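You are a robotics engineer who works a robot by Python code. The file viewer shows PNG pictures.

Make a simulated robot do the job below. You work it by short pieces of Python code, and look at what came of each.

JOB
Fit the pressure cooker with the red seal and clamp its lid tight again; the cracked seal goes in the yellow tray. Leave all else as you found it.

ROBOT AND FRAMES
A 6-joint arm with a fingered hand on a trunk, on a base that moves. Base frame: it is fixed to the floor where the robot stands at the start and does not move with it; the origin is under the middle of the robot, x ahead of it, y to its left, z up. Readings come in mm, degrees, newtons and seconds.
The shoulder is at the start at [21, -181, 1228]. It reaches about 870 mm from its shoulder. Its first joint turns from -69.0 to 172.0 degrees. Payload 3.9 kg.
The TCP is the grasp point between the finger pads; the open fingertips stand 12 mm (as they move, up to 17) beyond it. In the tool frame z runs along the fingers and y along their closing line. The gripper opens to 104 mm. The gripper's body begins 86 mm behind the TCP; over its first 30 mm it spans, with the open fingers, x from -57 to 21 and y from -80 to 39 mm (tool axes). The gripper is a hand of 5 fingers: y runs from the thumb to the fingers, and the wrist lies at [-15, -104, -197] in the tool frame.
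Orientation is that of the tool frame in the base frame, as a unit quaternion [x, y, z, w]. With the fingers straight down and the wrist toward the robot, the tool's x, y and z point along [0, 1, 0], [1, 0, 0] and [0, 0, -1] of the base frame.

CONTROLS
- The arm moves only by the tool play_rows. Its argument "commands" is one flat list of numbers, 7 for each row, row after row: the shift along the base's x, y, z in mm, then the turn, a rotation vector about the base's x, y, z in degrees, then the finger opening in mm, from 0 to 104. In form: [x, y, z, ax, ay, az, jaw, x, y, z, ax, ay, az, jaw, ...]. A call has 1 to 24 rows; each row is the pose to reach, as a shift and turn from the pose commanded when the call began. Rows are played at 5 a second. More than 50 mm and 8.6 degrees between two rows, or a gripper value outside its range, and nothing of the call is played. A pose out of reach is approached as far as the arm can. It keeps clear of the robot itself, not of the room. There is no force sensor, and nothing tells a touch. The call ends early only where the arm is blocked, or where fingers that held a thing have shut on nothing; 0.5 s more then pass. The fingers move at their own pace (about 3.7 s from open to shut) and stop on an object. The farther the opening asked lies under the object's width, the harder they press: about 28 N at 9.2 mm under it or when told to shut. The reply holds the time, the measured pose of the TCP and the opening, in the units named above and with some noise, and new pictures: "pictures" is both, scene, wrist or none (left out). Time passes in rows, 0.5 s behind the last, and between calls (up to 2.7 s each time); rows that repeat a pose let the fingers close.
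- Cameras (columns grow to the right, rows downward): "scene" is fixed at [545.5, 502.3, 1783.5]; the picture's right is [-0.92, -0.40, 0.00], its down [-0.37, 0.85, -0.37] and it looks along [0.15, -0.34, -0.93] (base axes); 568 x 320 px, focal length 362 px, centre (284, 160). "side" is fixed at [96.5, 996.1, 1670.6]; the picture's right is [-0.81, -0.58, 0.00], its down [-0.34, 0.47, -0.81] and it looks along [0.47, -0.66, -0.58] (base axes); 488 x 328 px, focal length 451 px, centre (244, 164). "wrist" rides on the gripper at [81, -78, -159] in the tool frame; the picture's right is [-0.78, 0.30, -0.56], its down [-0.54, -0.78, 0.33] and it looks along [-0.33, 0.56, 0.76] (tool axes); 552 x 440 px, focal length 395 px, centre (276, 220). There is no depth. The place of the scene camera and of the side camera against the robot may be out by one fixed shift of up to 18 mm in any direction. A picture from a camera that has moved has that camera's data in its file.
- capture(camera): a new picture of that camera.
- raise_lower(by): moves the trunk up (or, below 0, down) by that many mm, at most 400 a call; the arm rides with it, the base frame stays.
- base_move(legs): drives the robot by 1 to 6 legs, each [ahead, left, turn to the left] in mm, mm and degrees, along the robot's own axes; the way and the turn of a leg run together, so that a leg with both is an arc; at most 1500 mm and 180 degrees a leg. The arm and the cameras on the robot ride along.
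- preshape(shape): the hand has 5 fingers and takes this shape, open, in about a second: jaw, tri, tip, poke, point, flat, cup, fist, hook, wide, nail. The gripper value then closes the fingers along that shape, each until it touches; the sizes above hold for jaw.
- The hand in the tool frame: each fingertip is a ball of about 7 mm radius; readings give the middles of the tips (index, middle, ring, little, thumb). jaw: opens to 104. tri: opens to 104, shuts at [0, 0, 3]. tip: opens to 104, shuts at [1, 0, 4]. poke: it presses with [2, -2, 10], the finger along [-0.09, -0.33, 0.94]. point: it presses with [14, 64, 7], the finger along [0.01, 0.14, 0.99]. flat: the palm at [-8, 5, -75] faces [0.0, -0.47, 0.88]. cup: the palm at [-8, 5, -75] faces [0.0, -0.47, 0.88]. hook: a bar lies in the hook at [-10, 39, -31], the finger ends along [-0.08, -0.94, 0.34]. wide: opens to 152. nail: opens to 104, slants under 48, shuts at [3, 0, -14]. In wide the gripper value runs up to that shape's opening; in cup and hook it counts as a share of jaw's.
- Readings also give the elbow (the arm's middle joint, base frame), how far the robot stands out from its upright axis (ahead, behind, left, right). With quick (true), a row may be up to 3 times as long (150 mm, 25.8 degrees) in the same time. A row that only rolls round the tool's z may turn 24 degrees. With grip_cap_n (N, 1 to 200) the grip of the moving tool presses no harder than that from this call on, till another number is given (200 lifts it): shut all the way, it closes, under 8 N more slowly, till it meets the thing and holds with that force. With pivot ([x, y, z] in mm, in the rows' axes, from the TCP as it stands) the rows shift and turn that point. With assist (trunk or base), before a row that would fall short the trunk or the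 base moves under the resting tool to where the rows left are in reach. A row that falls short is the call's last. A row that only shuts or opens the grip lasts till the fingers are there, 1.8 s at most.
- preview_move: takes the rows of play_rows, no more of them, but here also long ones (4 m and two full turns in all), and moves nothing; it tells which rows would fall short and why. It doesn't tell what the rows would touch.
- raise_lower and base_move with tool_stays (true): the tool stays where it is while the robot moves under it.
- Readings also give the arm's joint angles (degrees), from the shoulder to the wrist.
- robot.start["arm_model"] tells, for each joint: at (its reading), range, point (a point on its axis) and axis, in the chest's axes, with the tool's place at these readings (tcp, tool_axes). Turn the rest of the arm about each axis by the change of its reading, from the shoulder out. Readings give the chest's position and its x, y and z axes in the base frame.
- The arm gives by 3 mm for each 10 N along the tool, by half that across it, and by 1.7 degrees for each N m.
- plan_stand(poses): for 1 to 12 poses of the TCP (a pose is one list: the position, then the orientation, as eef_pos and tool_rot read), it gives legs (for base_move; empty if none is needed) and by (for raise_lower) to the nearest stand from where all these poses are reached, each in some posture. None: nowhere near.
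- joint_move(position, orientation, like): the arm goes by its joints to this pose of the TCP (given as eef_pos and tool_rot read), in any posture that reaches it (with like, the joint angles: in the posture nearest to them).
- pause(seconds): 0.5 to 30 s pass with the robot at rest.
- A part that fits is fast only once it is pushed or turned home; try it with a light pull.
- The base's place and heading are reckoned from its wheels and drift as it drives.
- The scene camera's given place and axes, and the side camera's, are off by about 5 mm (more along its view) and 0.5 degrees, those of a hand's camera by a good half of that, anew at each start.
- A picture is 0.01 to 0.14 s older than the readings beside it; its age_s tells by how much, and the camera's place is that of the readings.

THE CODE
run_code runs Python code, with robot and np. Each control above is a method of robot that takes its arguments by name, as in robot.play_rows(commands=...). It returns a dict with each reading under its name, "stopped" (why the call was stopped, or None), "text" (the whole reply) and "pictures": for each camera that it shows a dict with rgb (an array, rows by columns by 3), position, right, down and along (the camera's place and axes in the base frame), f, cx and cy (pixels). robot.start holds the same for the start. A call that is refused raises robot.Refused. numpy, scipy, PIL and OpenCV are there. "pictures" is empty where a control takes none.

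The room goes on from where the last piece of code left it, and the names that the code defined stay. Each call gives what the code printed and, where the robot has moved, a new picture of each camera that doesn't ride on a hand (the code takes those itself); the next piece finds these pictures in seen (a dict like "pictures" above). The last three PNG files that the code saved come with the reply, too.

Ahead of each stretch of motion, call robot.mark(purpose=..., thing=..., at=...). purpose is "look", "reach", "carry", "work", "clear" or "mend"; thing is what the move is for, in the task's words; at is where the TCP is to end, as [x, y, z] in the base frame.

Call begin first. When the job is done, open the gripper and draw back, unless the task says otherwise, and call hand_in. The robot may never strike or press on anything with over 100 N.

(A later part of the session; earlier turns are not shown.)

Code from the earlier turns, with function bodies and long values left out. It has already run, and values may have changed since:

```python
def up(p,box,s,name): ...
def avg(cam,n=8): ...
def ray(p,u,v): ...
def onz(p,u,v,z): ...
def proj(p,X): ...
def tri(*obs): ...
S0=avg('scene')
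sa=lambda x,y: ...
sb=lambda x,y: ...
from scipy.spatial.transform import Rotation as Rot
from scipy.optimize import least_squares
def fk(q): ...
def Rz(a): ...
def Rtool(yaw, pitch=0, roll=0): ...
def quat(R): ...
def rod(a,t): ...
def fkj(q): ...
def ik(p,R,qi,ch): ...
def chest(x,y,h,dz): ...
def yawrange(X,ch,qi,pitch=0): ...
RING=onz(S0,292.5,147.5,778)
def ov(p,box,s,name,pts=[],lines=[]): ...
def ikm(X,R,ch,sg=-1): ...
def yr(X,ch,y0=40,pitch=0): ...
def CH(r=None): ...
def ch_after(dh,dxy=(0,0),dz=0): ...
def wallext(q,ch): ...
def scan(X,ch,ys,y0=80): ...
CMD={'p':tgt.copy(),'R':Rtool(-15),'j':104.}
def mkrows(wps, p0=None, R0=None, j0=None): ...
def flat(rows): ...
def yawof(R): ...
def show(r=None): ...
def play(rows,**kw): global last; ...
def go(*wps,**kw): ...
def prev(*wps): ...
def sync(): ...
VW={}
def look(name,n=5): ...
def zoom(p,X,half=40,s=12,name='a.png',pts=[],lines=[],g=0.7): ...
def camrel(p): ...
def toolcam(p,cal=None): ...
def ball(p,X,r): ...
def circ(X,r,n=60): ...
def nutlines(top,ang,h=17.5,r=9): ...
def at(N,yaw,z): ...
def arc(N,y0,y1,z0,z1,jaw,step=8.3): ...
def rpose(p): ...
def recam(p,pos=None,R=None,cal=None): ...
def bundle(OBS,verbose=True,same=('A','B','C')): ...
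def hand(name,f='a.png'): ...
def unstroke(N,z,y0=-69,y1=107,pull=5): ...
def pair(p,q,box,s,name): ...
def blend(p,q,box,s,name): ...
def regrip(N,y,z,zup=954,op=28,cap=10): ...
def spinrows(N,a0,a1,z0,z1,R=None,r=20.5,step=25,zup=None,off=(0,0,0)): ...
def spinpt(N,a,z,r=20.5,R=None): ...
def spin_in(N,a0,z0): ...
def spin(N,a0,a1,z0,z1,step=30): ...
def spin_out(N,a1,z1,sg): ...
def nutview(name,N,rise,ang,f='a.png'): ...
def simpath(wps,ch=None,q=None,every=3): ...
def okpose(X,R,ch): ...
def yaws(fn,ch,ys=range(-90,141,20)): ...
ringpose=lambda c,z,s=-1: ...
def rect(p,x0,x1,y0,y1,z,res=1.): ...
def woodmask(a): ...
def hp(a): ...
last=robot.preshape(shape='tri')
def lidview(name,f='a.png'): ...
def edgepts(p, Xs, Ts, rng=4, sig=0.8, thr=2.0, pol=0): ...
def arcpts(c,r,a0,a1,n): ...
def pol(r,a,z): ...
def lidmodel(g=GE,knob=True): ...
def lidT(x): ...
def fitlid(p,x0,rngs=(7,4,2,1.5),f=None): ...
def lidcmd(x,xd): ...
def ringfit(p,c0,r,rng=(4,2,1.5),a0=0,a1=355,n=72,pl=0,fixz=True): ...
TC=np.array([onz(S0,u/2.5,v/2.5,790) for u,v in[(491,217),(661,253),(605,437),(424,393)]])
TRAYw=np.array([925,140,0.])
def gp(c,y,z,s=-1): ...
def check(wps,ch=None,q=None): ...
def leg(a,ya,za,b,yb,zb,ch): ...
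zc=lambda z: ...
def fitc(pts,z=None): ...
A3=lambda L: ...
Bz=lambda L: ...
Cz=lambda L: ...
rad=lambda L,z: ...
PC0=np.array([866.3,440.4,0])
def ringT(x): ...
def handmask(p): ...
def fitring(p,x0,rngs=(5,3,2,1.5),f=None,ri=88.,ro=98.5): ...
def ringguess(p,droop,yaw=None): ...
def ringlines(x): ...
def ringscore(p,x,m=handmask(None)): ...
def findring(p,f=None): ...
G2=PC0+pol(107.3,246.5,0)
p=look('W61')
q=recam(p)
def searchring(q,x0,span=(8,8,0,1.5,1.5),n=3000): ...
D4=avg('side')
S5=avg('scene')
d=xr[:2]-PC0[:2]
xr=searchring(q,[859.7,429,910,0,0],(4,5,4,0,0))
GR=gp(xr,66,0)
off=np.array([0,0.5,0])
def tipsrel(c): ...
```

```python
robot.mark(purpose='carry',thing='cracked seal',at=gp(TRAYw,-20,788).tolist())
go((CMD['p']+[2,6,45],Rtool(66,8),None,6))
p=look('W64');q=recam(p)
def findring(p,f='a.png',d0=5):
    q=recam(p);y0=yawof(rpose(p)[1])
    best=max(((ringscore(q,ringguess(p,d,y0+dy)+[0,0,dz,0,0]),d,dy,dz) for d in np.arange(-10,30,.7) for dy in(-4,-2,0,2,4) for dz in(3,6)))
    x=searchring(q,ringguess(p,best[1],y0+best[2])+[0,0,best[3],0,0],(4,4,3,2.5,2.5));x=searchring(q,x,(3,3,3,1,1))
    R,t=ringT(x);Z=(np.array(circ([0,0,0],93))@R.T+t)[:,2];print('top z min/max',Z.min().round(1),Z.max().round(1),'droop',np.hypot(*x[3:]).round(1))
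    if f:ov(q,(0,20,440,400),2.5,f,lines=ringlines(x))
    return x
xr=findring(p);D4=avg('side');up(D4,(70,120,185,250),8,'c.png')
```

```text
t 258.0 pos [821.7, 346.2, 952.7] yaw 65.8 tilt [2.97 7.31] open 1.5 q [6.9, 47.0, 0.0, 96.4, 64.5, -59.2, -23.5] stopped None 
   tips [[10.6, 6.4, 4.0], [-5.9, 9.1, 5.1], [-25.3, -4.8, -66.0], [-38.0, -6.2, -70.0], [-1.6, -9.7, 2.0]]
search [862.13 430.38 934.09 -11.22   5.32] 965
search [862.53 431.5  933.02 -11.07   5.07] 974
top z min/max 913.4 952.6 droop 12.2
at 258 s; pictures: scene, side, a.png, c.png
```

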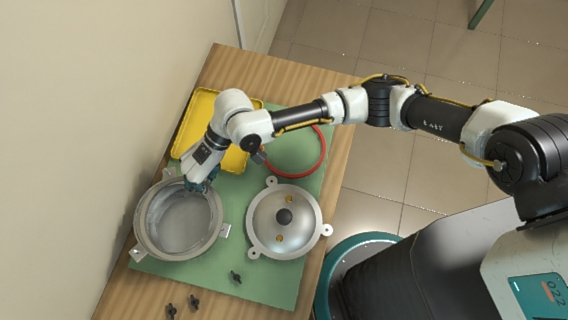

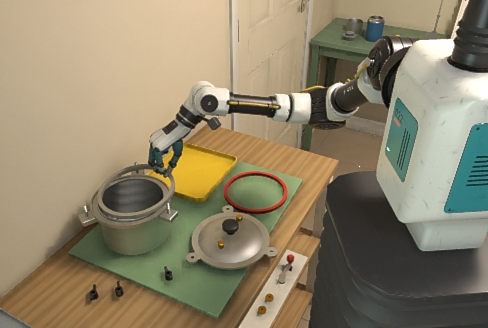

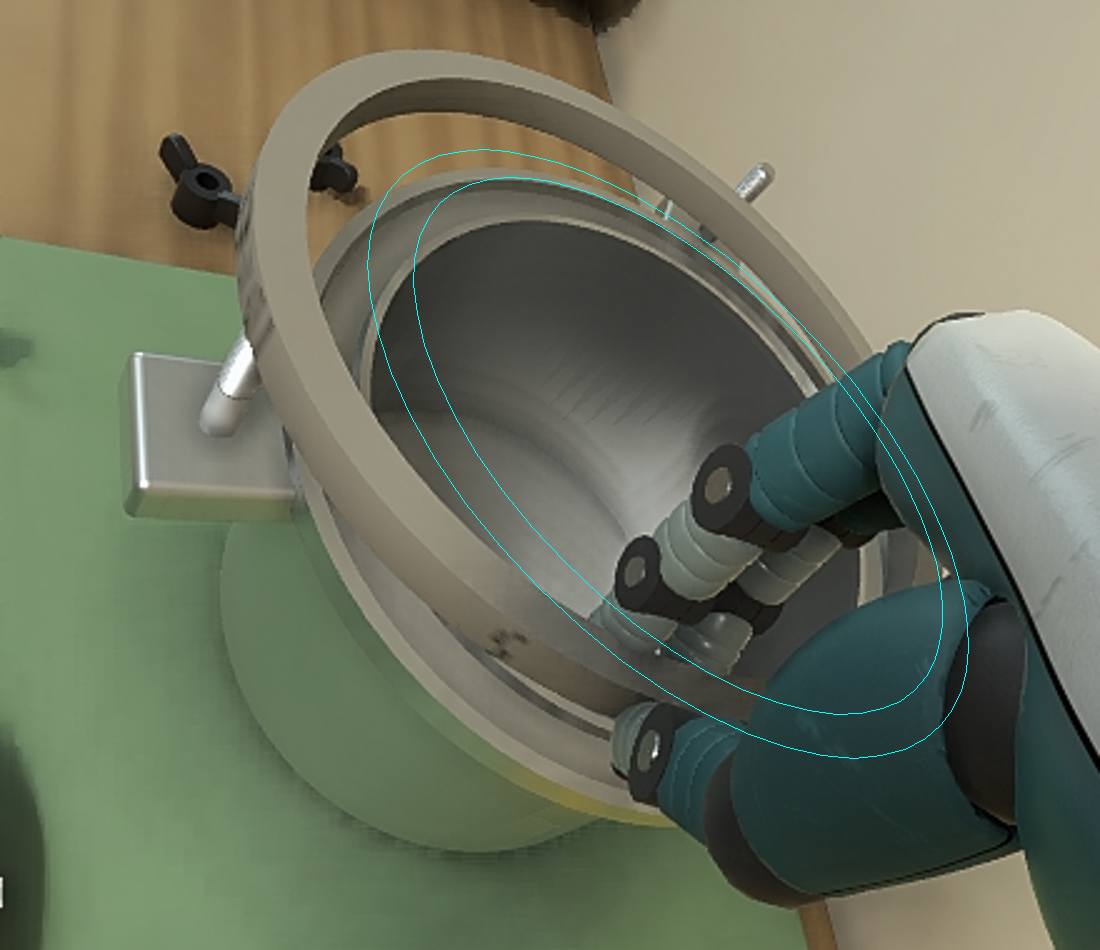

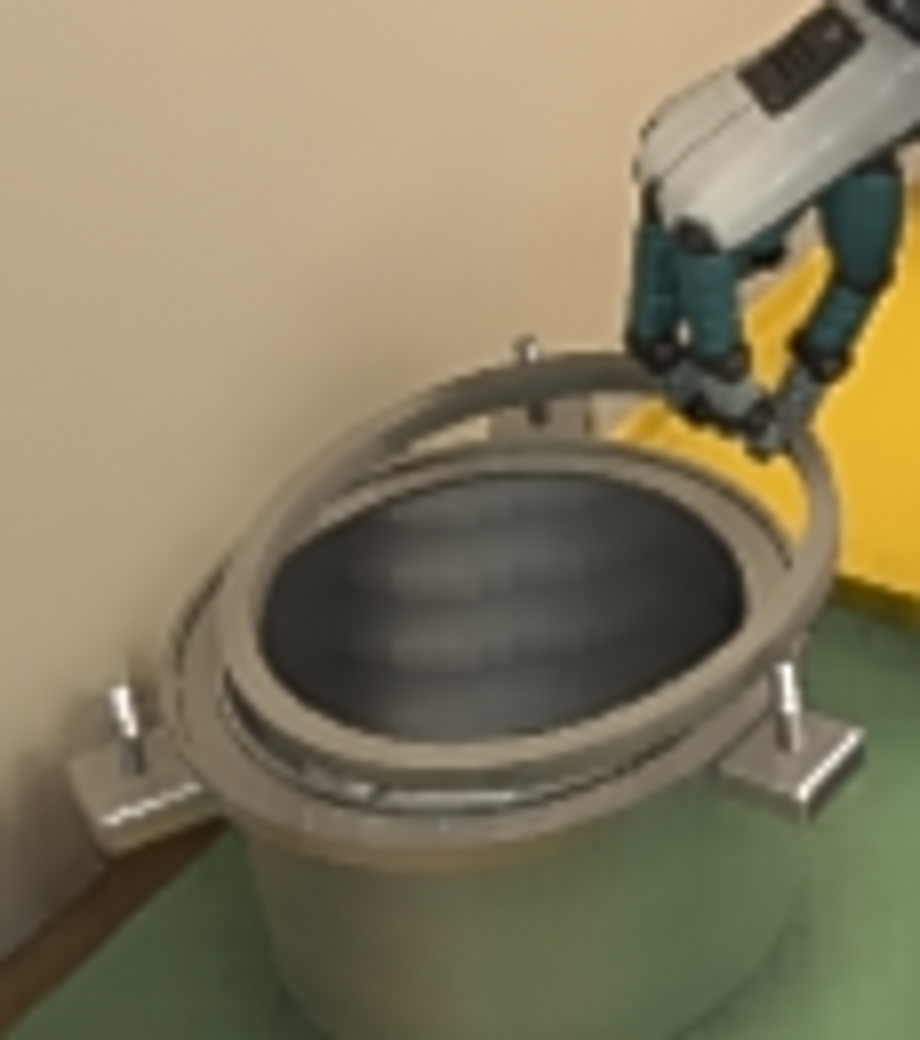

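```python
def findring(p,f='a.png',x0=None):
    q=recam(p);y0=yawof(rpose(p)[1])
    if x0 is None:
        c=sorted(((ringscore(q,ringguess(p,d,y0+dy)+[0,0,6,0,0]),d,dy) for d in np.arange(-8,24,.8) for dy in np.arange(-16,17,1.)),reverse=True)[:4]
        c=[ringguess(p,d,y0+dy)+[0,0,6,0,0] for s,d,dy in c]
    else:c=[x0]
    x=max((searchring(q,x,(4,4,4,3,3),2000) for x in c),key=lambda x:ringscore(q,x));x=fitring(q,x,(2,1.5,1.5))
    R,t=ringT(x);Z=(np.array(circ([0,0,0],93))@R.T+t)[:,2];print('top z min/max',Z.min().round(1),Z.max().round(1),'droop',np.hypot(*x[3:]).round(1))
    pos,Rt=rpose(p);g=R.T@(pos-t);print('TCP in ring: r',np.hypot(*g[:2]).round(1),'z',g[2].round(1))
    if f:ov(q,(0,20,440,400),2.5,f,lines=ringlines(x))
    return x
xr=findring(p)
```

```text
search [837.57 440.08 944.85  -5.88   0.69] 2794
search [837.77 440.48 944.42  -5.79   0.8 ] 2801
search [837.78 440.28 944.56  -5.82   0.73] 2805
search [837.9  440.29 944.57  -5.8    0.71] 2796
ring [837.77 439.14 944.86  -5.59   1.5 ] med 0.3 125
top z min/max 935.5 954.2 droop 5.8
TCP in ring: r 94.6 z -1.7
at 258 s; pictures: a.png
```

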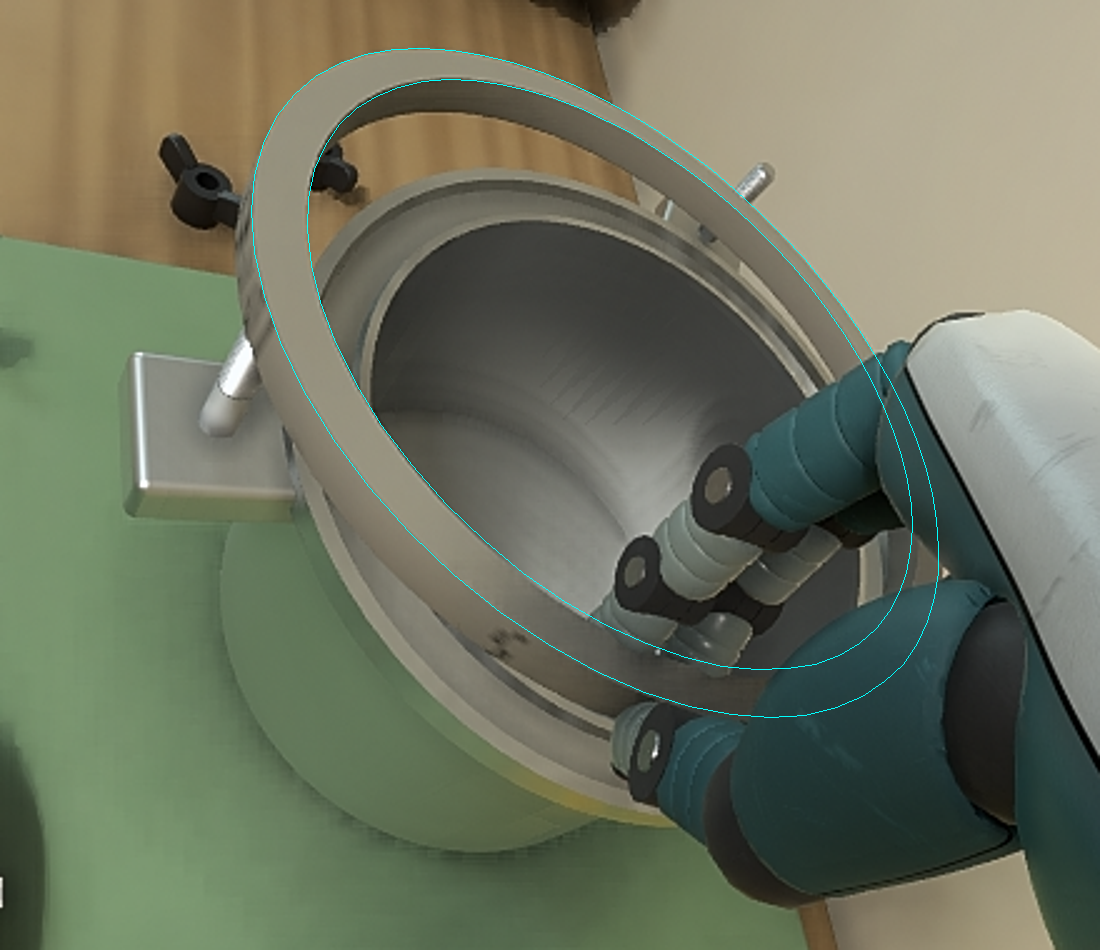

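```python
def inhand(p,x):
    pos,R=rpose(p);Rr,t=ringT(x);return R.T@(t-pos),R.T@Rr[:,2]
def ringpose(H,c,yaw,droop=0):
    # tool pose with about this yaw that puts the ring's top centre at c, level (or sagging by droop)
    Q=Rtool(yaw,10);n=Q@H[1];e=Q@H[0];e[2]=0;e/=np.linalg.norm(e);tgt=np.array([0,0,1.])*np.cos(np.radians(droop))+e*np.sin(np.radians(droop))
    v=np.cross(n,tgt);Q=Rot.from_rotvec(v/max(np.linalg.norm(v),1e-9)*np.arcsin(np.linalg.norm(v))).as_matrix()@Q
    return np.array(c,float)-Q@H[0],Q
H=inhand(VW['W64'],xr);print(H)
for yt in(-20,-35,-50):
    wp=[(*ringpose(H,[842,432,975],63,2),None,10),(*ringpose(H,[880,370,978],35,2),None,25,6),(*ringpose(H,[912,270,975],(35+yt)/2-12,2),None,25,6),(*ringpose(H,[924,165,945],yt,2),None,25,6),(*ringpose(H,[925,140,900],yt,2),None,25),(*ringpose(H,[925,140,825],yt,1),None,20)]
    print(yt,check(wp,q=np.array(last['joint angles'])));prev(*wp,(*ringpose(H,[925,140,787],yt,1),None,20))
```

```text
(array([23.26, 89.43, 20.46]), array([ 0.02,  0.24, -0.97]))
-20 err 0 marg 31 sv 48 q2 34..57
every row is in reach
fingertips at the last pose, as now bent (base frame): [[840.0, 158.0, 784.0], [838.0, 141.0, 784.0], [803.0, 132.0, 850.0], [797.0, 122.0, 853.0], [821.0, 152.0, 782.0]]
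-35 err 0 marg 28 sv 48 q2 26..57
every row is in reach
fingertips at the last pose, as now bent (base frame): [[848.0, 179.0, 784.0], [841.0, 163.0, 784.0], [805.0, 164.0, 850.0], [797.0, 155.0, 853.0], [827.0, 178.0, 782.0]]
-50 err 0 marg 20 sv 48 q2 21..57
every row is in reach
fingertips at the last pose, as now bent (base frame): [[861.0, 198.0, 784.0], [850.0, 184.0, 784.0], [815.0, 194.0, 850.0], [805.0, 188.0, 853.0], [840.0, 202.0, 782.0]]
at 258 s; pictures: scene, side
```

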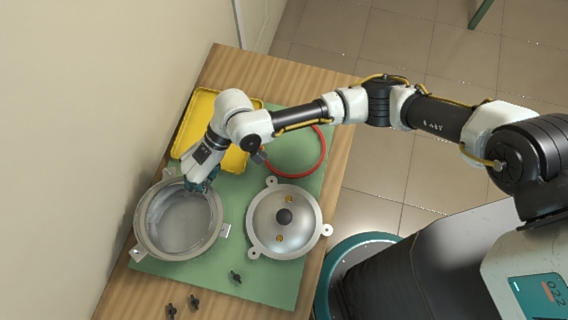

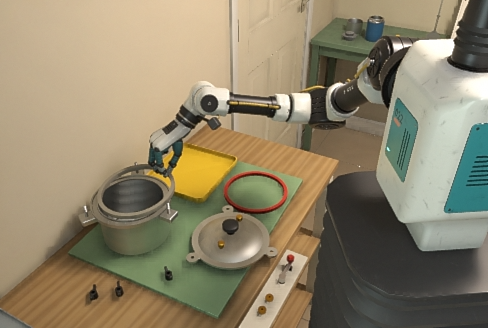

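```python
yt=-40
robot.mark(purpose='carry',thing='cracked seal',at=ringpose(H,[925,140,787],yt,1)[0].tolist())
go((*ringpose(H,[842,432,978],63,2),None,10),(*ringpose(H,[880,370,980],35,2),None,25,6),(*ringpose(H,[912,270,978],-14,2),None,25,6),(*ringpose(H,[924,165,950],yt,2),None,25,6),(*ringpose(H,[925,140,900],yt,2),None,25),(*ringpose(H,[925,140,825],yt,2),None,20))
p=look('W65');xr=findring(p,None);q=recam(p)
TCw=TC+[-8,20,0];ov(q,None,2.2,'a.png',lines=ringlines(xr)+[list(TCw)+[TCw[0]]]);S5=avg('scene');up(S5,(150,70,290,210),7,'b.png')
```

```text
t 264.7 pos [839.7, 179.3, 826.1] yaw -40.1 tilt [ 9.03 -6.74] open 1.7 q [4.1, 25.3, 0.0, 73.7, -24.0, -70.5, 88.0] stopped None 
   tips [[9.3, 7.7, 5.2], [-7.8, 8.1, 4.1], [-25.3, -4.8, -66.0], [-38.0, -6.2, -70.0], [-0.2, -10.5, 1.8]]
search [910.23 119.44 825.97   1.68   2.68] 1367
search [911.21 118.33 824.73   1.4    2.51] 1363
search [911.35 129.8  807.57   6.02  11.15] 705
search [911.97 117.82 824.04   1.37   2.41] 1342
ring [908.33 121.08 827.31   1.69   2.81] med 0.25 112
top z min/max 822.0 832.6 droop 3.3
TCP in ring: r 89.8 z -6.3
at 265 s; pictures: scene, side, a.png, b.png
```

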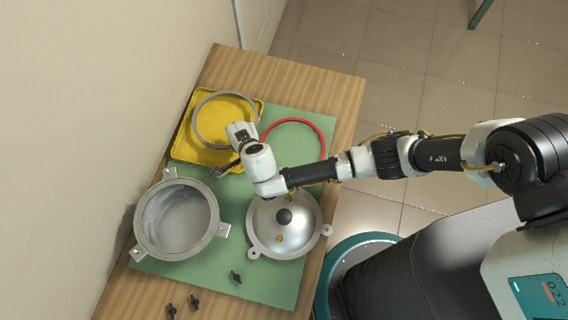

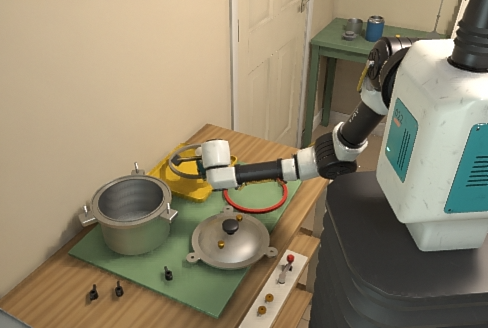

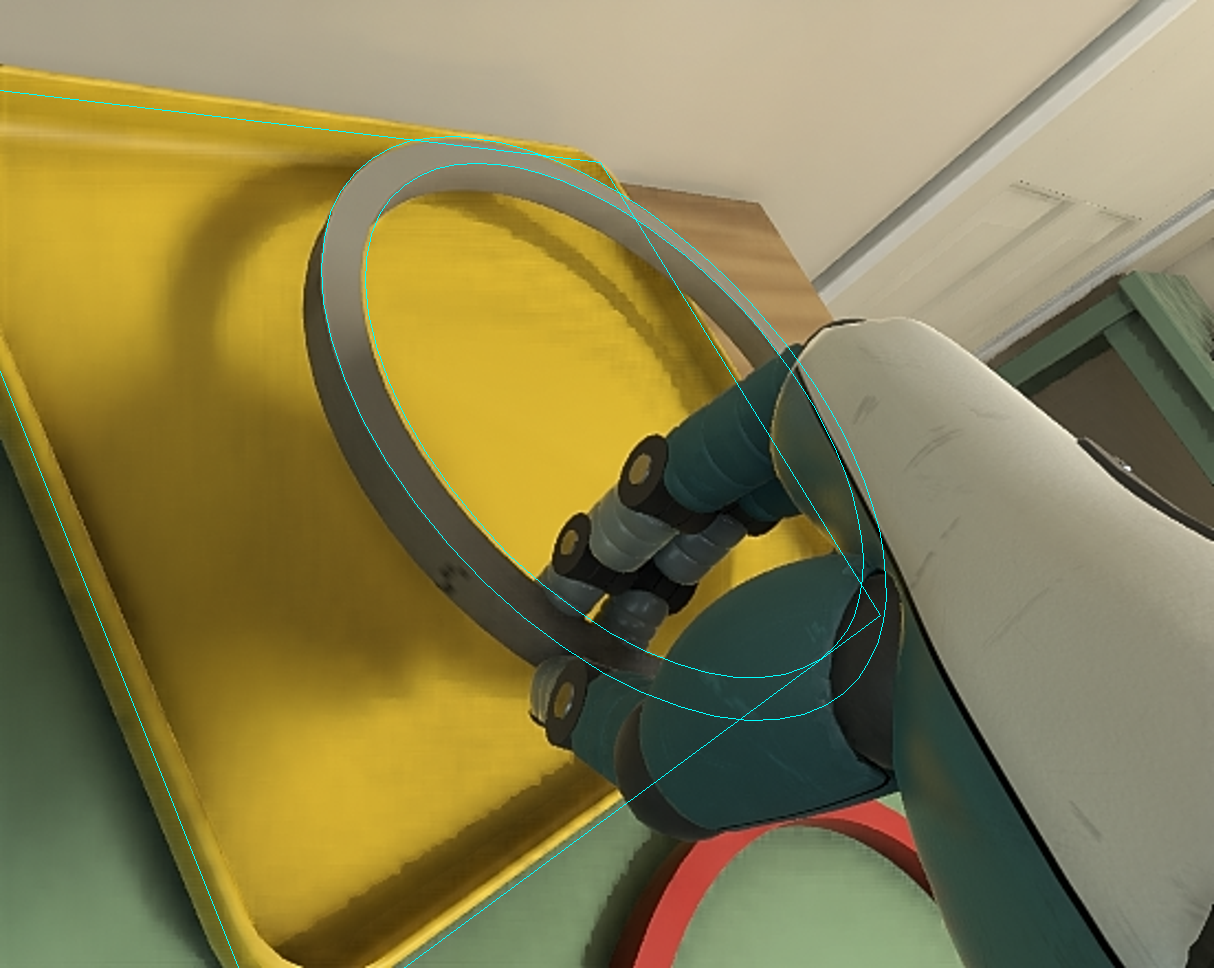

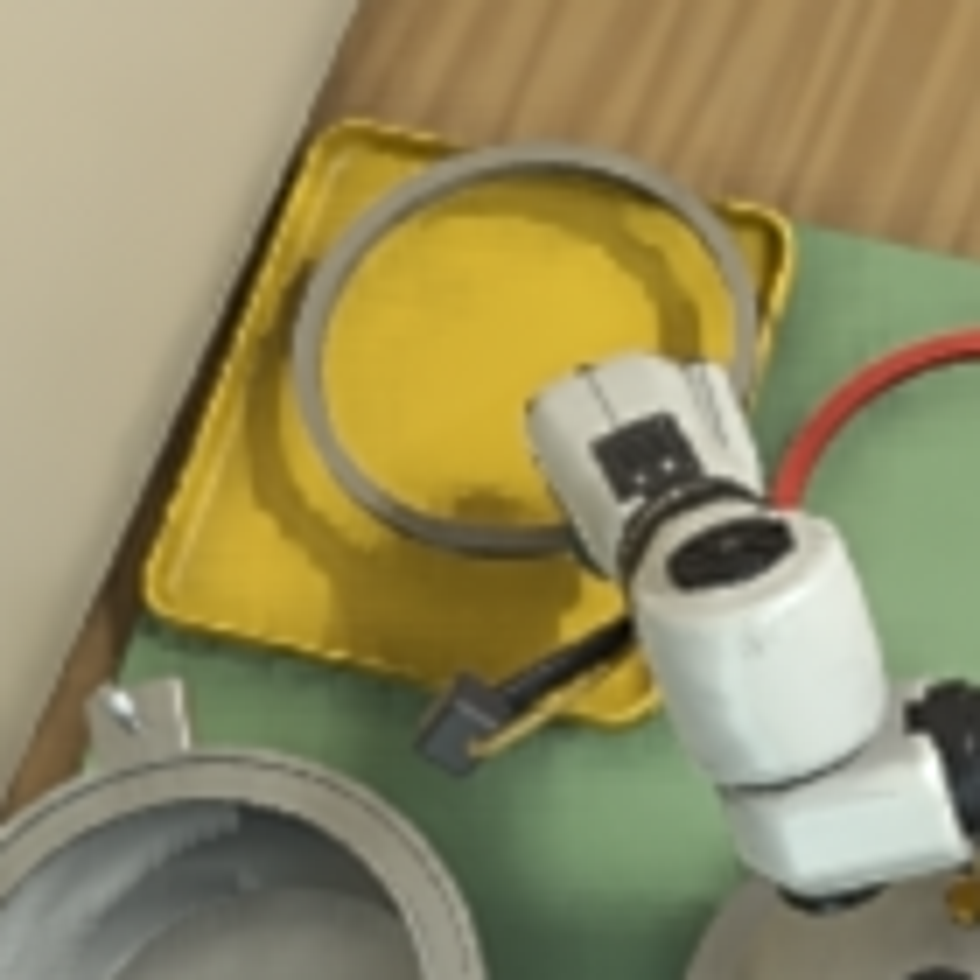

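```python
xr=np.array([910.7,119,825.3,1.5,2.6]);H=inhand(VW['W65'],xr);off=np.array([0.5,1,0])
wp=[(*ringpose(H,np.array([928,139,815])+off,-25,2),None,12,5),(*ringpose(H,np.array([928,139,795])+off,-25,1.5),None,7),(*ringpose(H,np.array([928,139,788])+off,-25,1),None,3.5)]
print(wp[-1][0],check(wp,q=np.array(last['joint angles'])))
go(*wp);print(last['eef_pos']-CMD['p'])
p=look('W66');up(p,None,2,'a.png');S5=avg('scene');up(S5,(150,70,290,210),6,'b.png')
```

```text
[844.28 179.74 785.63] err 0 marg 48 sv 74 q2 25..28
t 266.8 pos [843.5, 180.7, 791.5] yaw -24.9 tilt [12.36 -4.15] open 1.8 q [-0.3, 26.2, 0.0, 69.1, -26.1, -51.2, 84.8] stopped None 
   tips [[9.3, 7.7, 5.2], [-8.1, 9.8, 4.2], [-25.3, -4.8, -66.0], [-38.0, -6.2, -70.0], [-0.4, -9.2, 1.7]]
[-0.78  0.96  5.87]
at 267 s; pictures: scene, side, a.png, b.png
```

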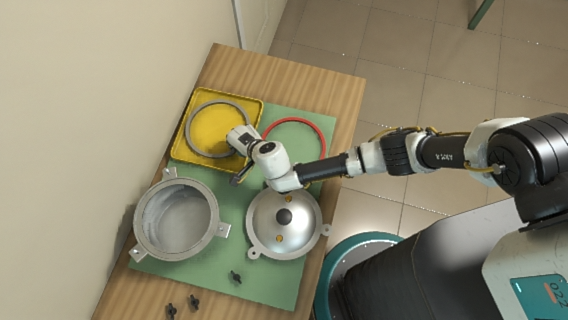

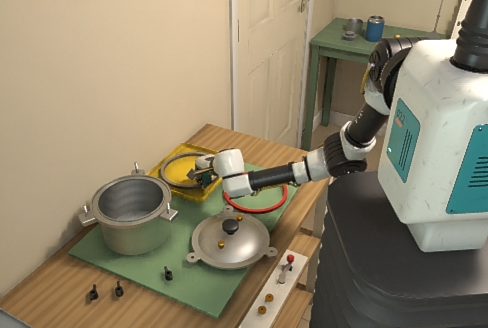

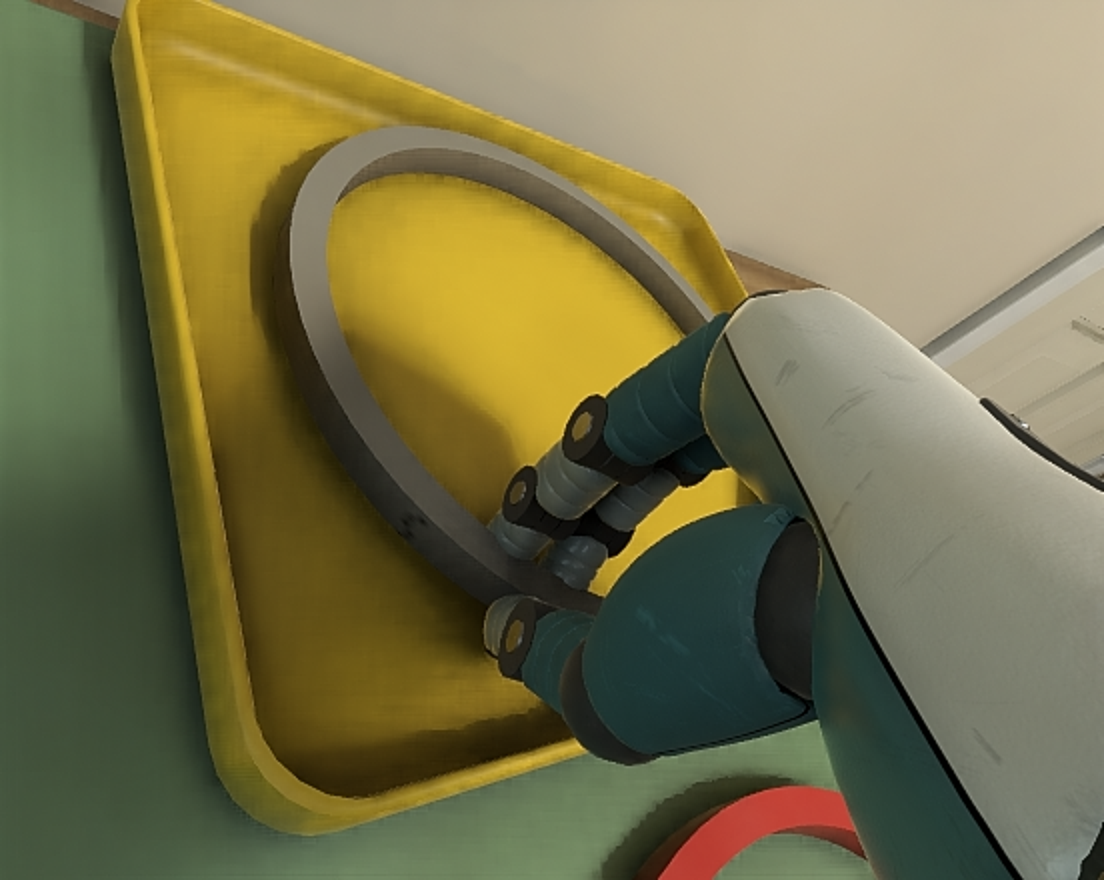

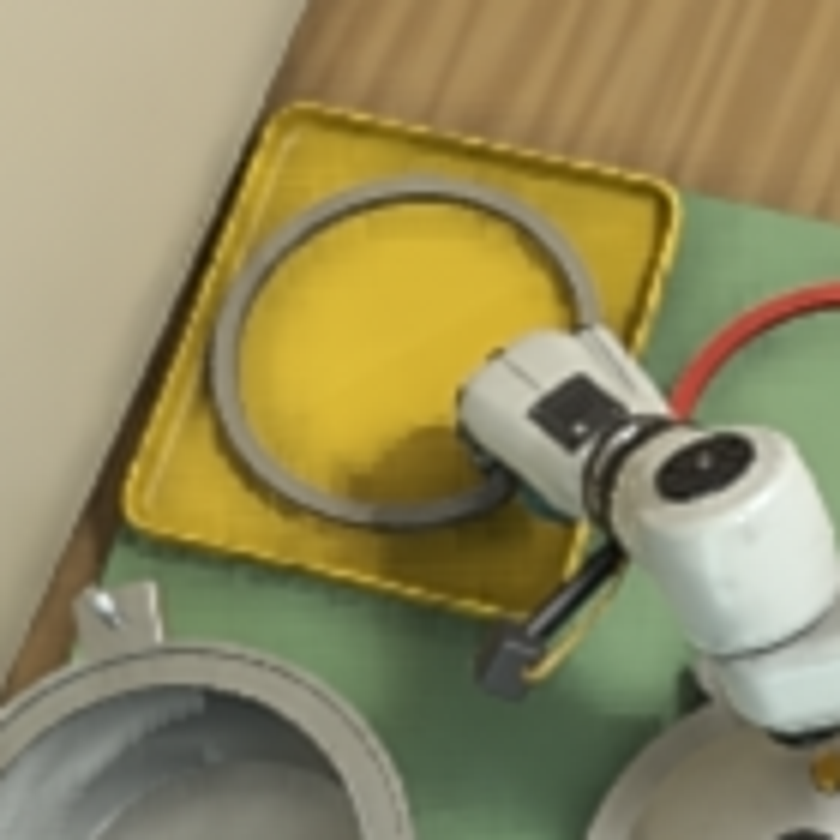

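```python
robot.mark(purpose='clear',thing='cracked seal',at=[845,180,850])
P0=CMD['p']+[0.5,-0.3,6]
go((P0,None,17),(P0+[1,0,12],None,None,6),(P0+[-5,5,60],Rtool(-32,4),24,20))
p=look('W67');up(p,None,2,'a.png');S5=avg('scene');blend(S0,S5,(150,70,340,270),5,'b.png')
def redness(p):
    a=np.asarray(p['rgb'],float);q=dict(p);q.pop('g',None);q['rgb']=np.repeat(np.clip(a[...,0]-a[...,1],0,255)[...,None],3,2);return q
xs=searchring(redness(S0),np.r_[RING[:2],786,0,0],(8,8,0,0,0));print(xs)
print(ringfit(redness(S0),xs[:3],98.5,pl=-1),ringfit(redness(S0),xs[:3],88,pl=1))
```

```text
t 268.7 pos [837.7, 185.8, 851.0] yaw -31.9 tilt [ 3.2  -1.76] open 23.6 q [1.5, 31.6, 0.0, 83.1, -7.9, -73.0, 76.8] stopped None 
   tips [[9.6, 18.6, 3.7], [-8.0, 19.0, 3.6], [-24.9, -7.3, -55.8], [-36.1, -9.4, -61.5], [-1.2, -20.7, 3.0]]
search [698.65  84.28 786.     0.     0.  ] 5169
[698.65  84.28 786.     0.     0.  ]
(array([698.49,  84.35, 786.  ]), np.float64(100.08738460033246)) (array([697.98,  84.93, 786.  ]), np.float64(88.44965561299766))
at 269 s; pictures: scene, side, a.png, b.png
```

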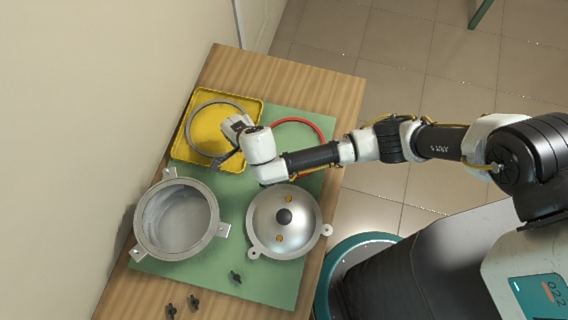

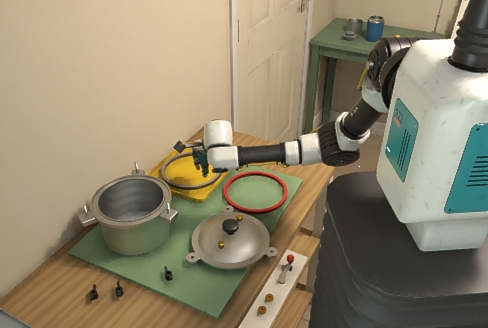

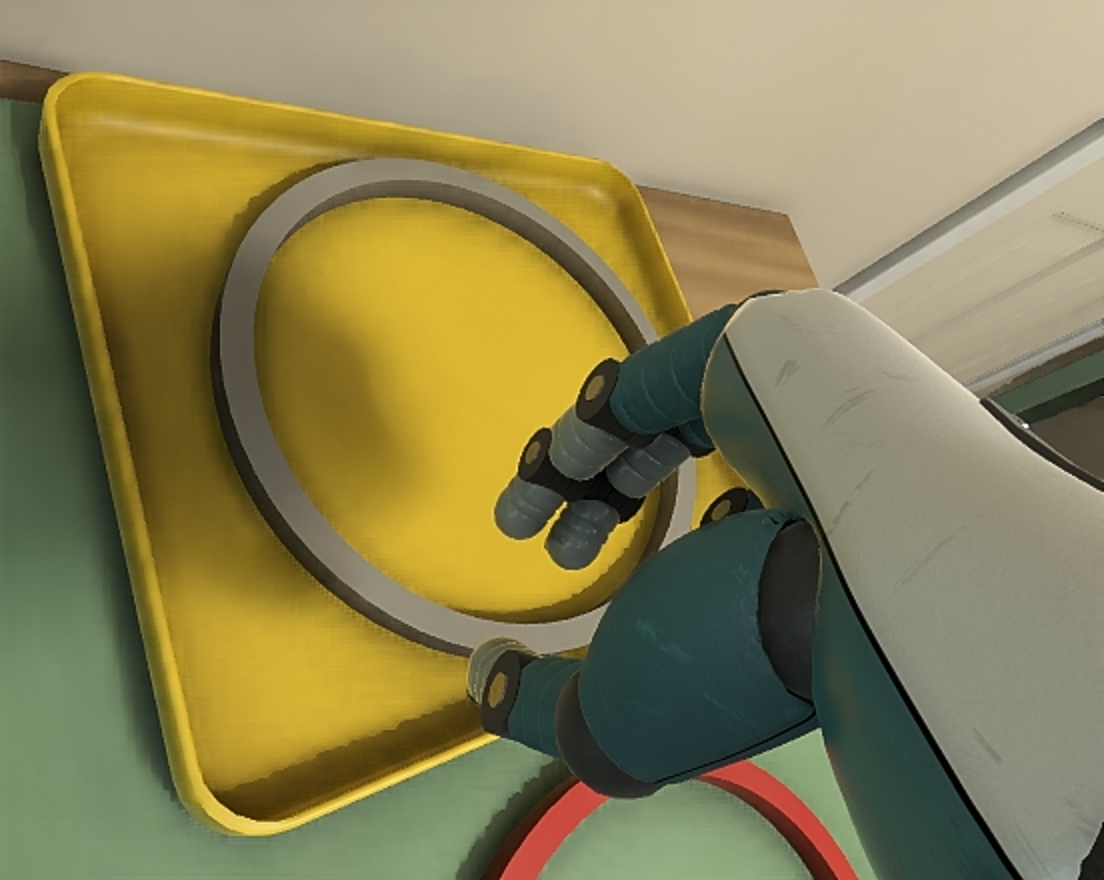

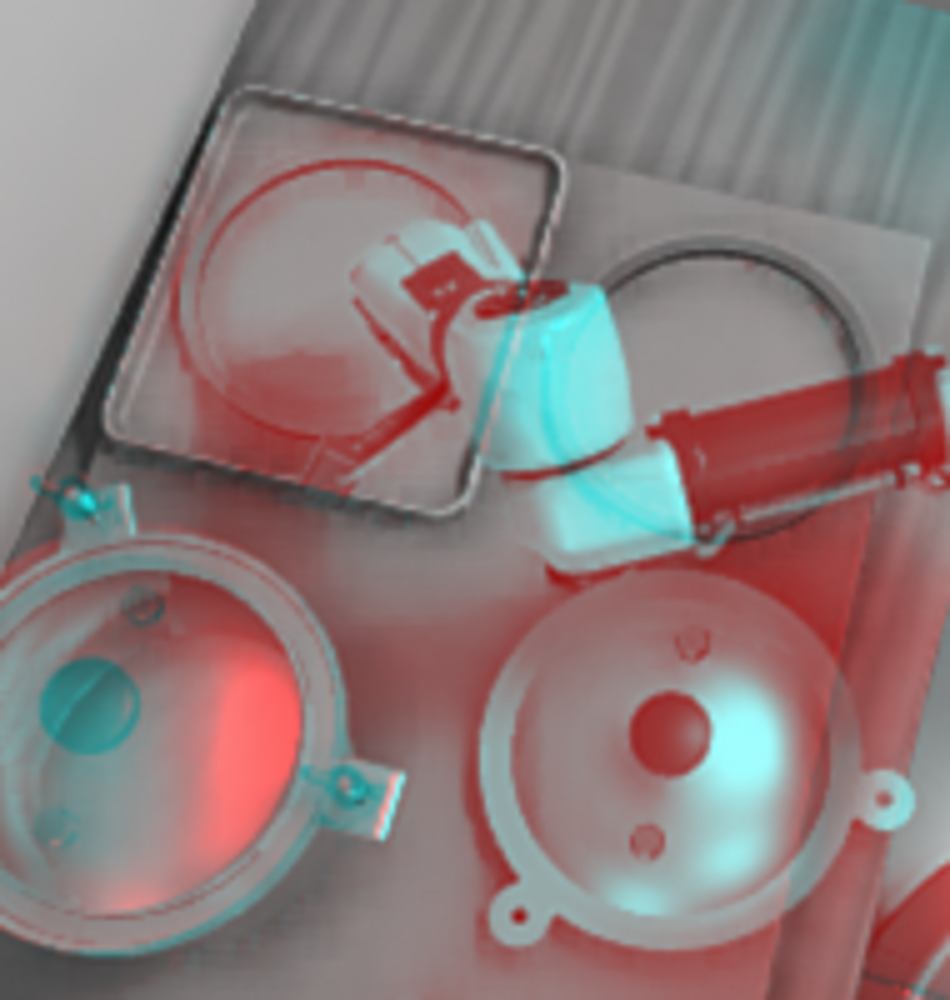

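```python
q=redness(recam(VW['W67']));xs=searchring(q,[691,105,784,0,0],(8,8,0,0,0));RR=xs.copy()
H0=(np.array([0,92,19.]),np.array([0,np.sin(np.radians(14)),-np.cos(np.radians(14))]))
def route(y,yp):
    m=(y+yp)/2
    return [(gp(RR,y,845),Rtool(y,5),None,35),(gp(RR,y,783),Rtool(y,5),None,20),(*ringpose(H0,[RR[0]+10,RR[1],840],y,2),None,20),(*ringpose(H0,[830,150,940],y,2),None,25,6),(*ringpose(H0,[880,290,975],m,2),None,25,6),(*ringpose(H0,[866,440,965],yp,2),None,25,6),(*ringpose(H0,[866,440,912],yp,2),None,25)]
qn=np.array(last['joint angles'])
for y in(-35,-42,-50,-58):
    for yp in(-50,-30,50,65):
        print(y,yp,check(route(y,yp),q=qn))
prev(*route(-50,65)[:3]);prev(*route(-50,-45));prev(*route(-50,65))
```

```text
search [690.35 112.21 784.     0.     0.  ] 242
-35 -50 err 0 marg 14 sv 44 q2 -8..31
-35 -30 err 0 marg 13 sv 74 q2 -9..31
-35 50 err 0 marg 22 sv 55 q2 15..42
-35 65 err 0 marg 22 sv 36 q2 15..55
-42 -50 err 0 marg 14 sv 44 q2 -8..30
-42 -30 err 0 marg 13 sv 81 q2 -9..30
-42 50 err 0 marg 18 sv 61 q2 12..41
-42 65 err 0 marg 18 sv 46 q2 12..52
-50 -50 err 0 marg 14 sv 44 q2 -8..30
-50 -30 err 0 marg 13 sv 85 q2 -9..30
-50 50 err 0 marg 14 sv 67 q2 10..41
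-50 65 err 0 marg 14 sv 54 q2 10..50
-58 -50 err 0 marg 10 sv 44 q2 -8..29
-58 -30 err 0 marg 10 sv 89 q2 -9..29
-58 50 err 0 marg 10 sv 71 q2 9..41
-58 65 err 0 marg 10 sv 60 q2 9..49
every row is in reach
fingertips at the last pose, as now bent (base frame): [[659.0, 176.0, 839.0], [646.0, 165.0, 839.0], [608.0, 183.0, 892.0], [598.0, 178.0, 898.0], [627.0, 199.0, 832.0]]
every row is in reach
fingertips at the last pose, as now bent (base frame): [[819.0, 500.0, 911.0], [807.0, 488.0, 911.0], [768.0, 502.0, 964.0], [758.0, 497.0, 970.0], [785.0, 520.0, 904.0]]
every row is in reach
fingertips at the last pose, as now bent (base frame): [[826.0, 377.0, 911.0], [841.0, 370.0, 911.0], [841.0, 328.0, 964.0], [849.0, 321.0, 970.0], [819.0, 338.0, 904.0]]
at 269 s; pictures: scene, side
```

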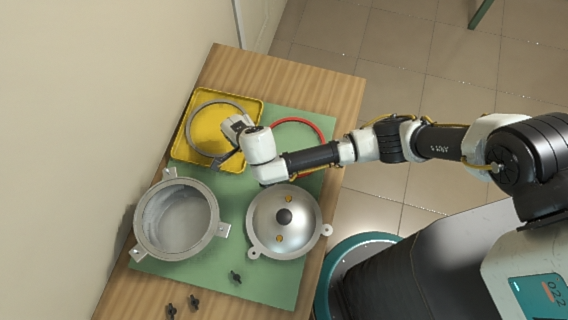

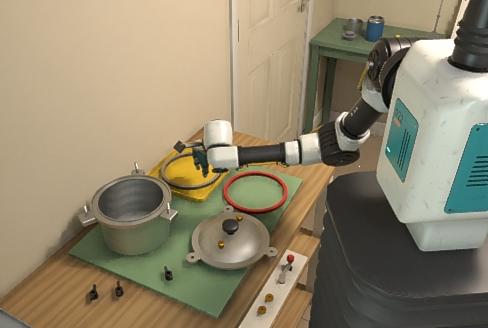

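```python
RR=np.array([691,107,784,0,0.])
robot.mark(purpose='reach',thing='red seal',at=gp(RR,-42,783).tolist())
go((gp(RR,-42,845)+[25,0,0],Rtool(-42,5),None,35),(gp(RR,-42,815),None,None,15))
p=look('W68');q=redness(recam(p));xs=searchring(q,RR,(8,8,0,0,0));xs2=searchring(q,xs,(4,4,4,0,0));ov(recam(p),(0,20,440,400),2.5,'a.png',lines=ringlines(xs))
print(last['eef_pos']-CMD['p'])
```

```text
t 271.8 pos [618.5, 171.2, 813.8] yaw -41.9 tilt [ 3.6  -3.29] open 23.6 q [-28.1, 15.3, 0.0, 109.6, -28.8, -81.8, 94.4] stopped None 
   tips [[9.6, 18.6, 3.7], [-8.0, 19.0, 3.6], [-24.6, -6.6, -55.0], [-36.1, -9.4, -61.5], [-1.2, -20.7, 3.0]]
search [697.73 103.31 784.     0.     0.  ] 4086
search [696.37 104.   785.99   0.     0.  ] 4244
[-3.02  1.64 -1.2 ]
at 272 s; pictures: scene, side, a.png
```

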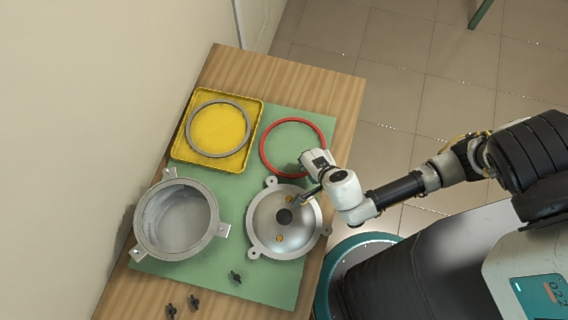

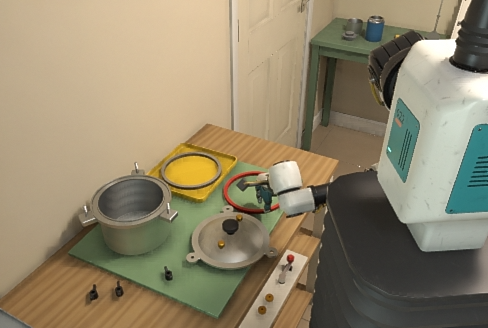

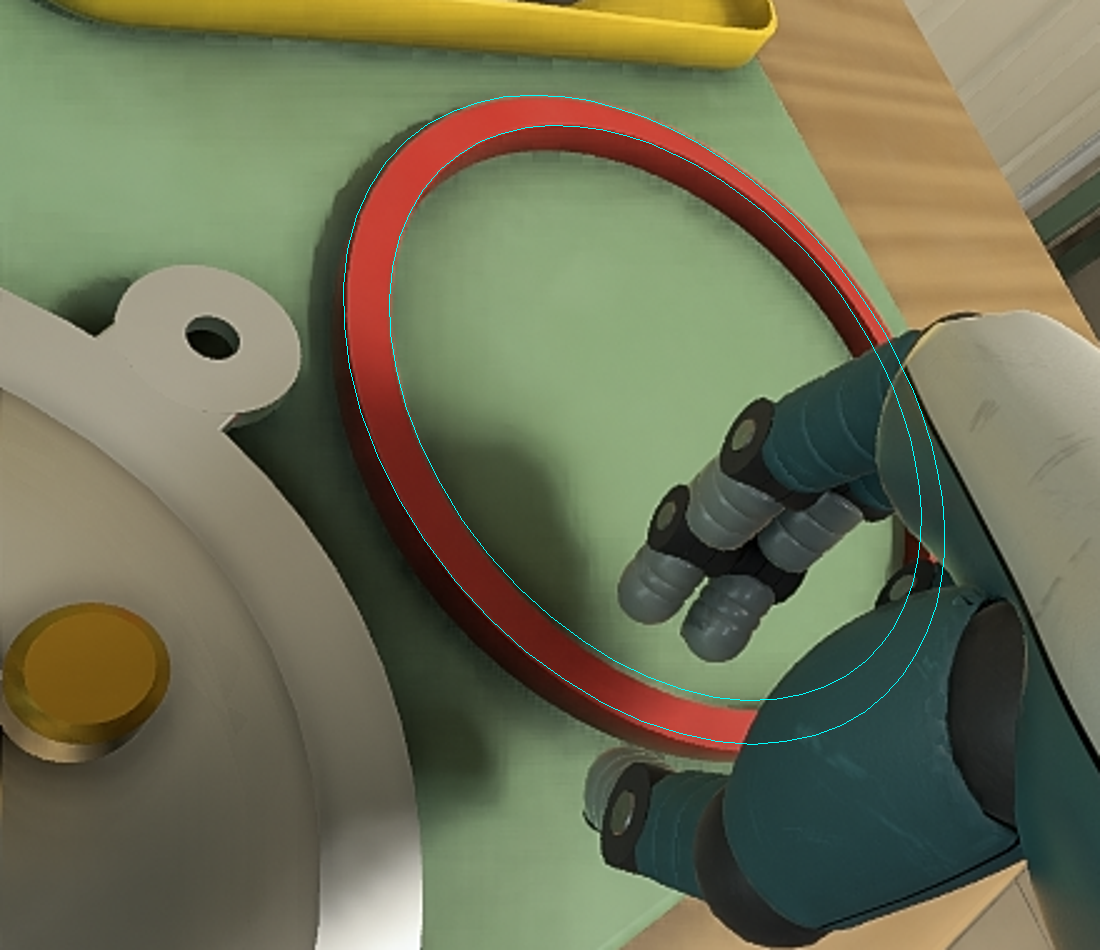

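```python
RR=np.array([697,103.7,784.5,0,0.]);off=np.array([1.5,-0.7,0])
go((gp(RR,-42,797)+off,Rtool(-42,3),20,10),(gp(RR,-42,783)+off,None,None,4))
tipsrel(RR);hand('W69','a.png');xs=searchring(redness(recam(VW['W69'])),RR,(4,4,0,0,0))
```

```text
t 273.4 pos [629.4, 167.3, 787.4] yaw -41.8 tilt [ 2.29 -1.48] open 20.2 q [-26.5, 16.9, 0.0, 103.7, -25.5, -77.4, 96.3] stopped None 
   tips [[8.3, 16.9, 4.3], [-8.8, 17.0, 3.5], [-24.6, -6.6, -55.0], [-37.1, -7.4, -62.1], [-0.9, -16.3, 2.7]]
r,z [(76.4, 784.0), (75.9, 784.6), (109.0, 783.9)] read-cmd [0.38 1.74 4.4 ]
box (207, 234, 327, 354) scale 8
search [699.8  102.56 784.5    0.     0.  ] 3853
at 273 s; pictures: scene, side, a.png
```

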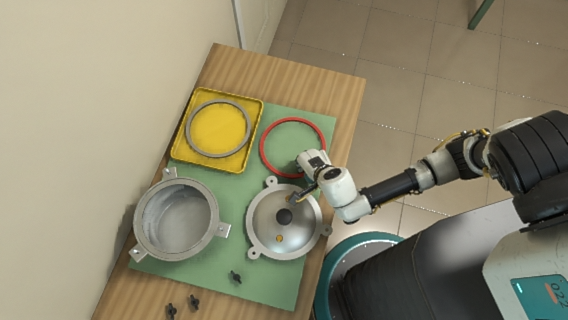

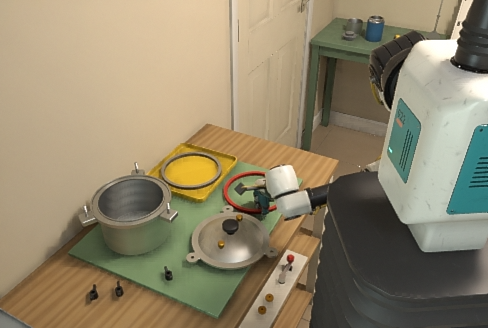

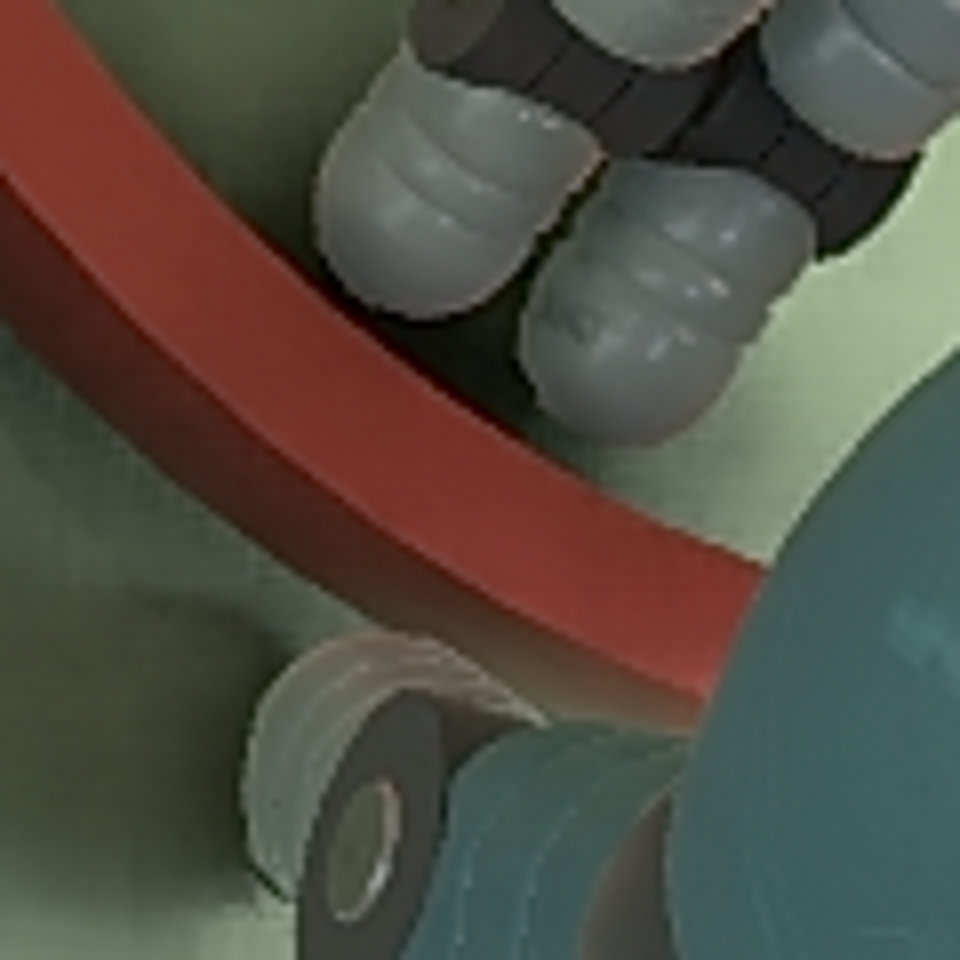

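```python
def fitred(p,x0,f=None,free=(0,1,2,3,4),h=None,rngs=(4,2.5,1.5)):
    # silhouette of the red ring: top or bottom edge, whichever is outermost from the camera
    a=np.asarray(p['rgb'],float);q=dict(p);q['rgb']=np.repeat((255*np.clip((a[...,0]-a[...,1])/(a[...,0]+a[...,1]+12)*2.5,0,.8))[...,None],3,2)
    x=np.r_[x0[:5],12. if h is None else h];m=handmask(p) if a.shape[0]==440 else np.zeros(a.shape[:2]);free=list(free);an=np.radians(np.arange(0,360,3.));u=np.c_[np.cos(an),np.sin(an),0*an];u2=np.c_[np.cos(an+.01),np.sin(an+.01),0*an]
    for rg in rngs:
        R,t=ringT(x);c=R.T@(p['position']-t);bo=(u@c>98.5);bi=(u@c<88);B=np.r_[bi,bo].astype(float)
        def pts(y,U=u):
            R,t=ringT(y);X=np.vstack([88*U,98.5*U]);X[:,2]=-y[5]*B;return X@R.T+t
        X,T=pts(x),pts(x,u2);E=[edgepts(q,X[:120],T[:120],rg,pol=1,thr=15),edgepts(q,X[120:],T[120:],rg,pol=-1,thr=15)];e,n,ok=[np.concatenate(z) for z in zip(*E)]
        ok&=m[np.clip(e[:,1],0,m.shape[0]-1).astype(int),np.clip(e[:,0],0,m.shape[1]-1).astype(int)]==0
        def res(v):
            y=x.copy();y[free]=v;return((proj(p,pts(y))-e)*n).sum(1)[ok]
        s=least_squares(res,x[free],loss='soft_l1',f_scale=.3);x[free]=s.x
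    print('red',x,'med',np.median(np.abs(s.fun)).round(2),ok.sum())
    if f:ov(p,(0,20,440,400),2.5,f,pts=pts(x)[ok][::3])
    return x
for v in('W68','W69'):
    fitred(recam(VW[v]),[697,103.7,786,0,0],free=(0,1,2,5));x=fitred(recam(VW[v]),[697,103.7,786,0,0],'a.png',free=(0,1,2))
q=recam(VW['W69']);Z=lambda L:[(207+u/8,234+v/8) for u,v in L]
for z in(785,787,789):
    print(z,[[round(float(np.linalg.norm(onz(q,u,v,zz)[:2]-x[:2])),1) for u,v in Z(L)] for L,zz in(([(200,205),(600,488)],z),([(200,375),(600,650)],z),([(200,505),(330,598)],z-12),([(200,505),(330,598)],z-10))])
```

```text
red [695.86 104.04 785.76   0.     0.    10.11] med 0.25 135
red [696.98 103.18 785.55   0.     0.    12.  ] med 0.54 110
red [697.44 103.48 786.18   0.     0.    10.36] med 0.28 131
red [698.51 102.77 785.96   0.     0.    12.  ] med 0.6 102
785 [[90.1, 89.3], [98.6, 99.2], [98.6, 98.9], [99.7, 99.9]]
787 [[91.4, 90.3], [99.7, 100.1], [99.7, 99.9], [100.8, 100.9]]
789 [[92.7, 91.4], [100.9, 101.0], [100.8, 100.9], [101.8, 101.8]]
at 273 s; pictures: a.png
```

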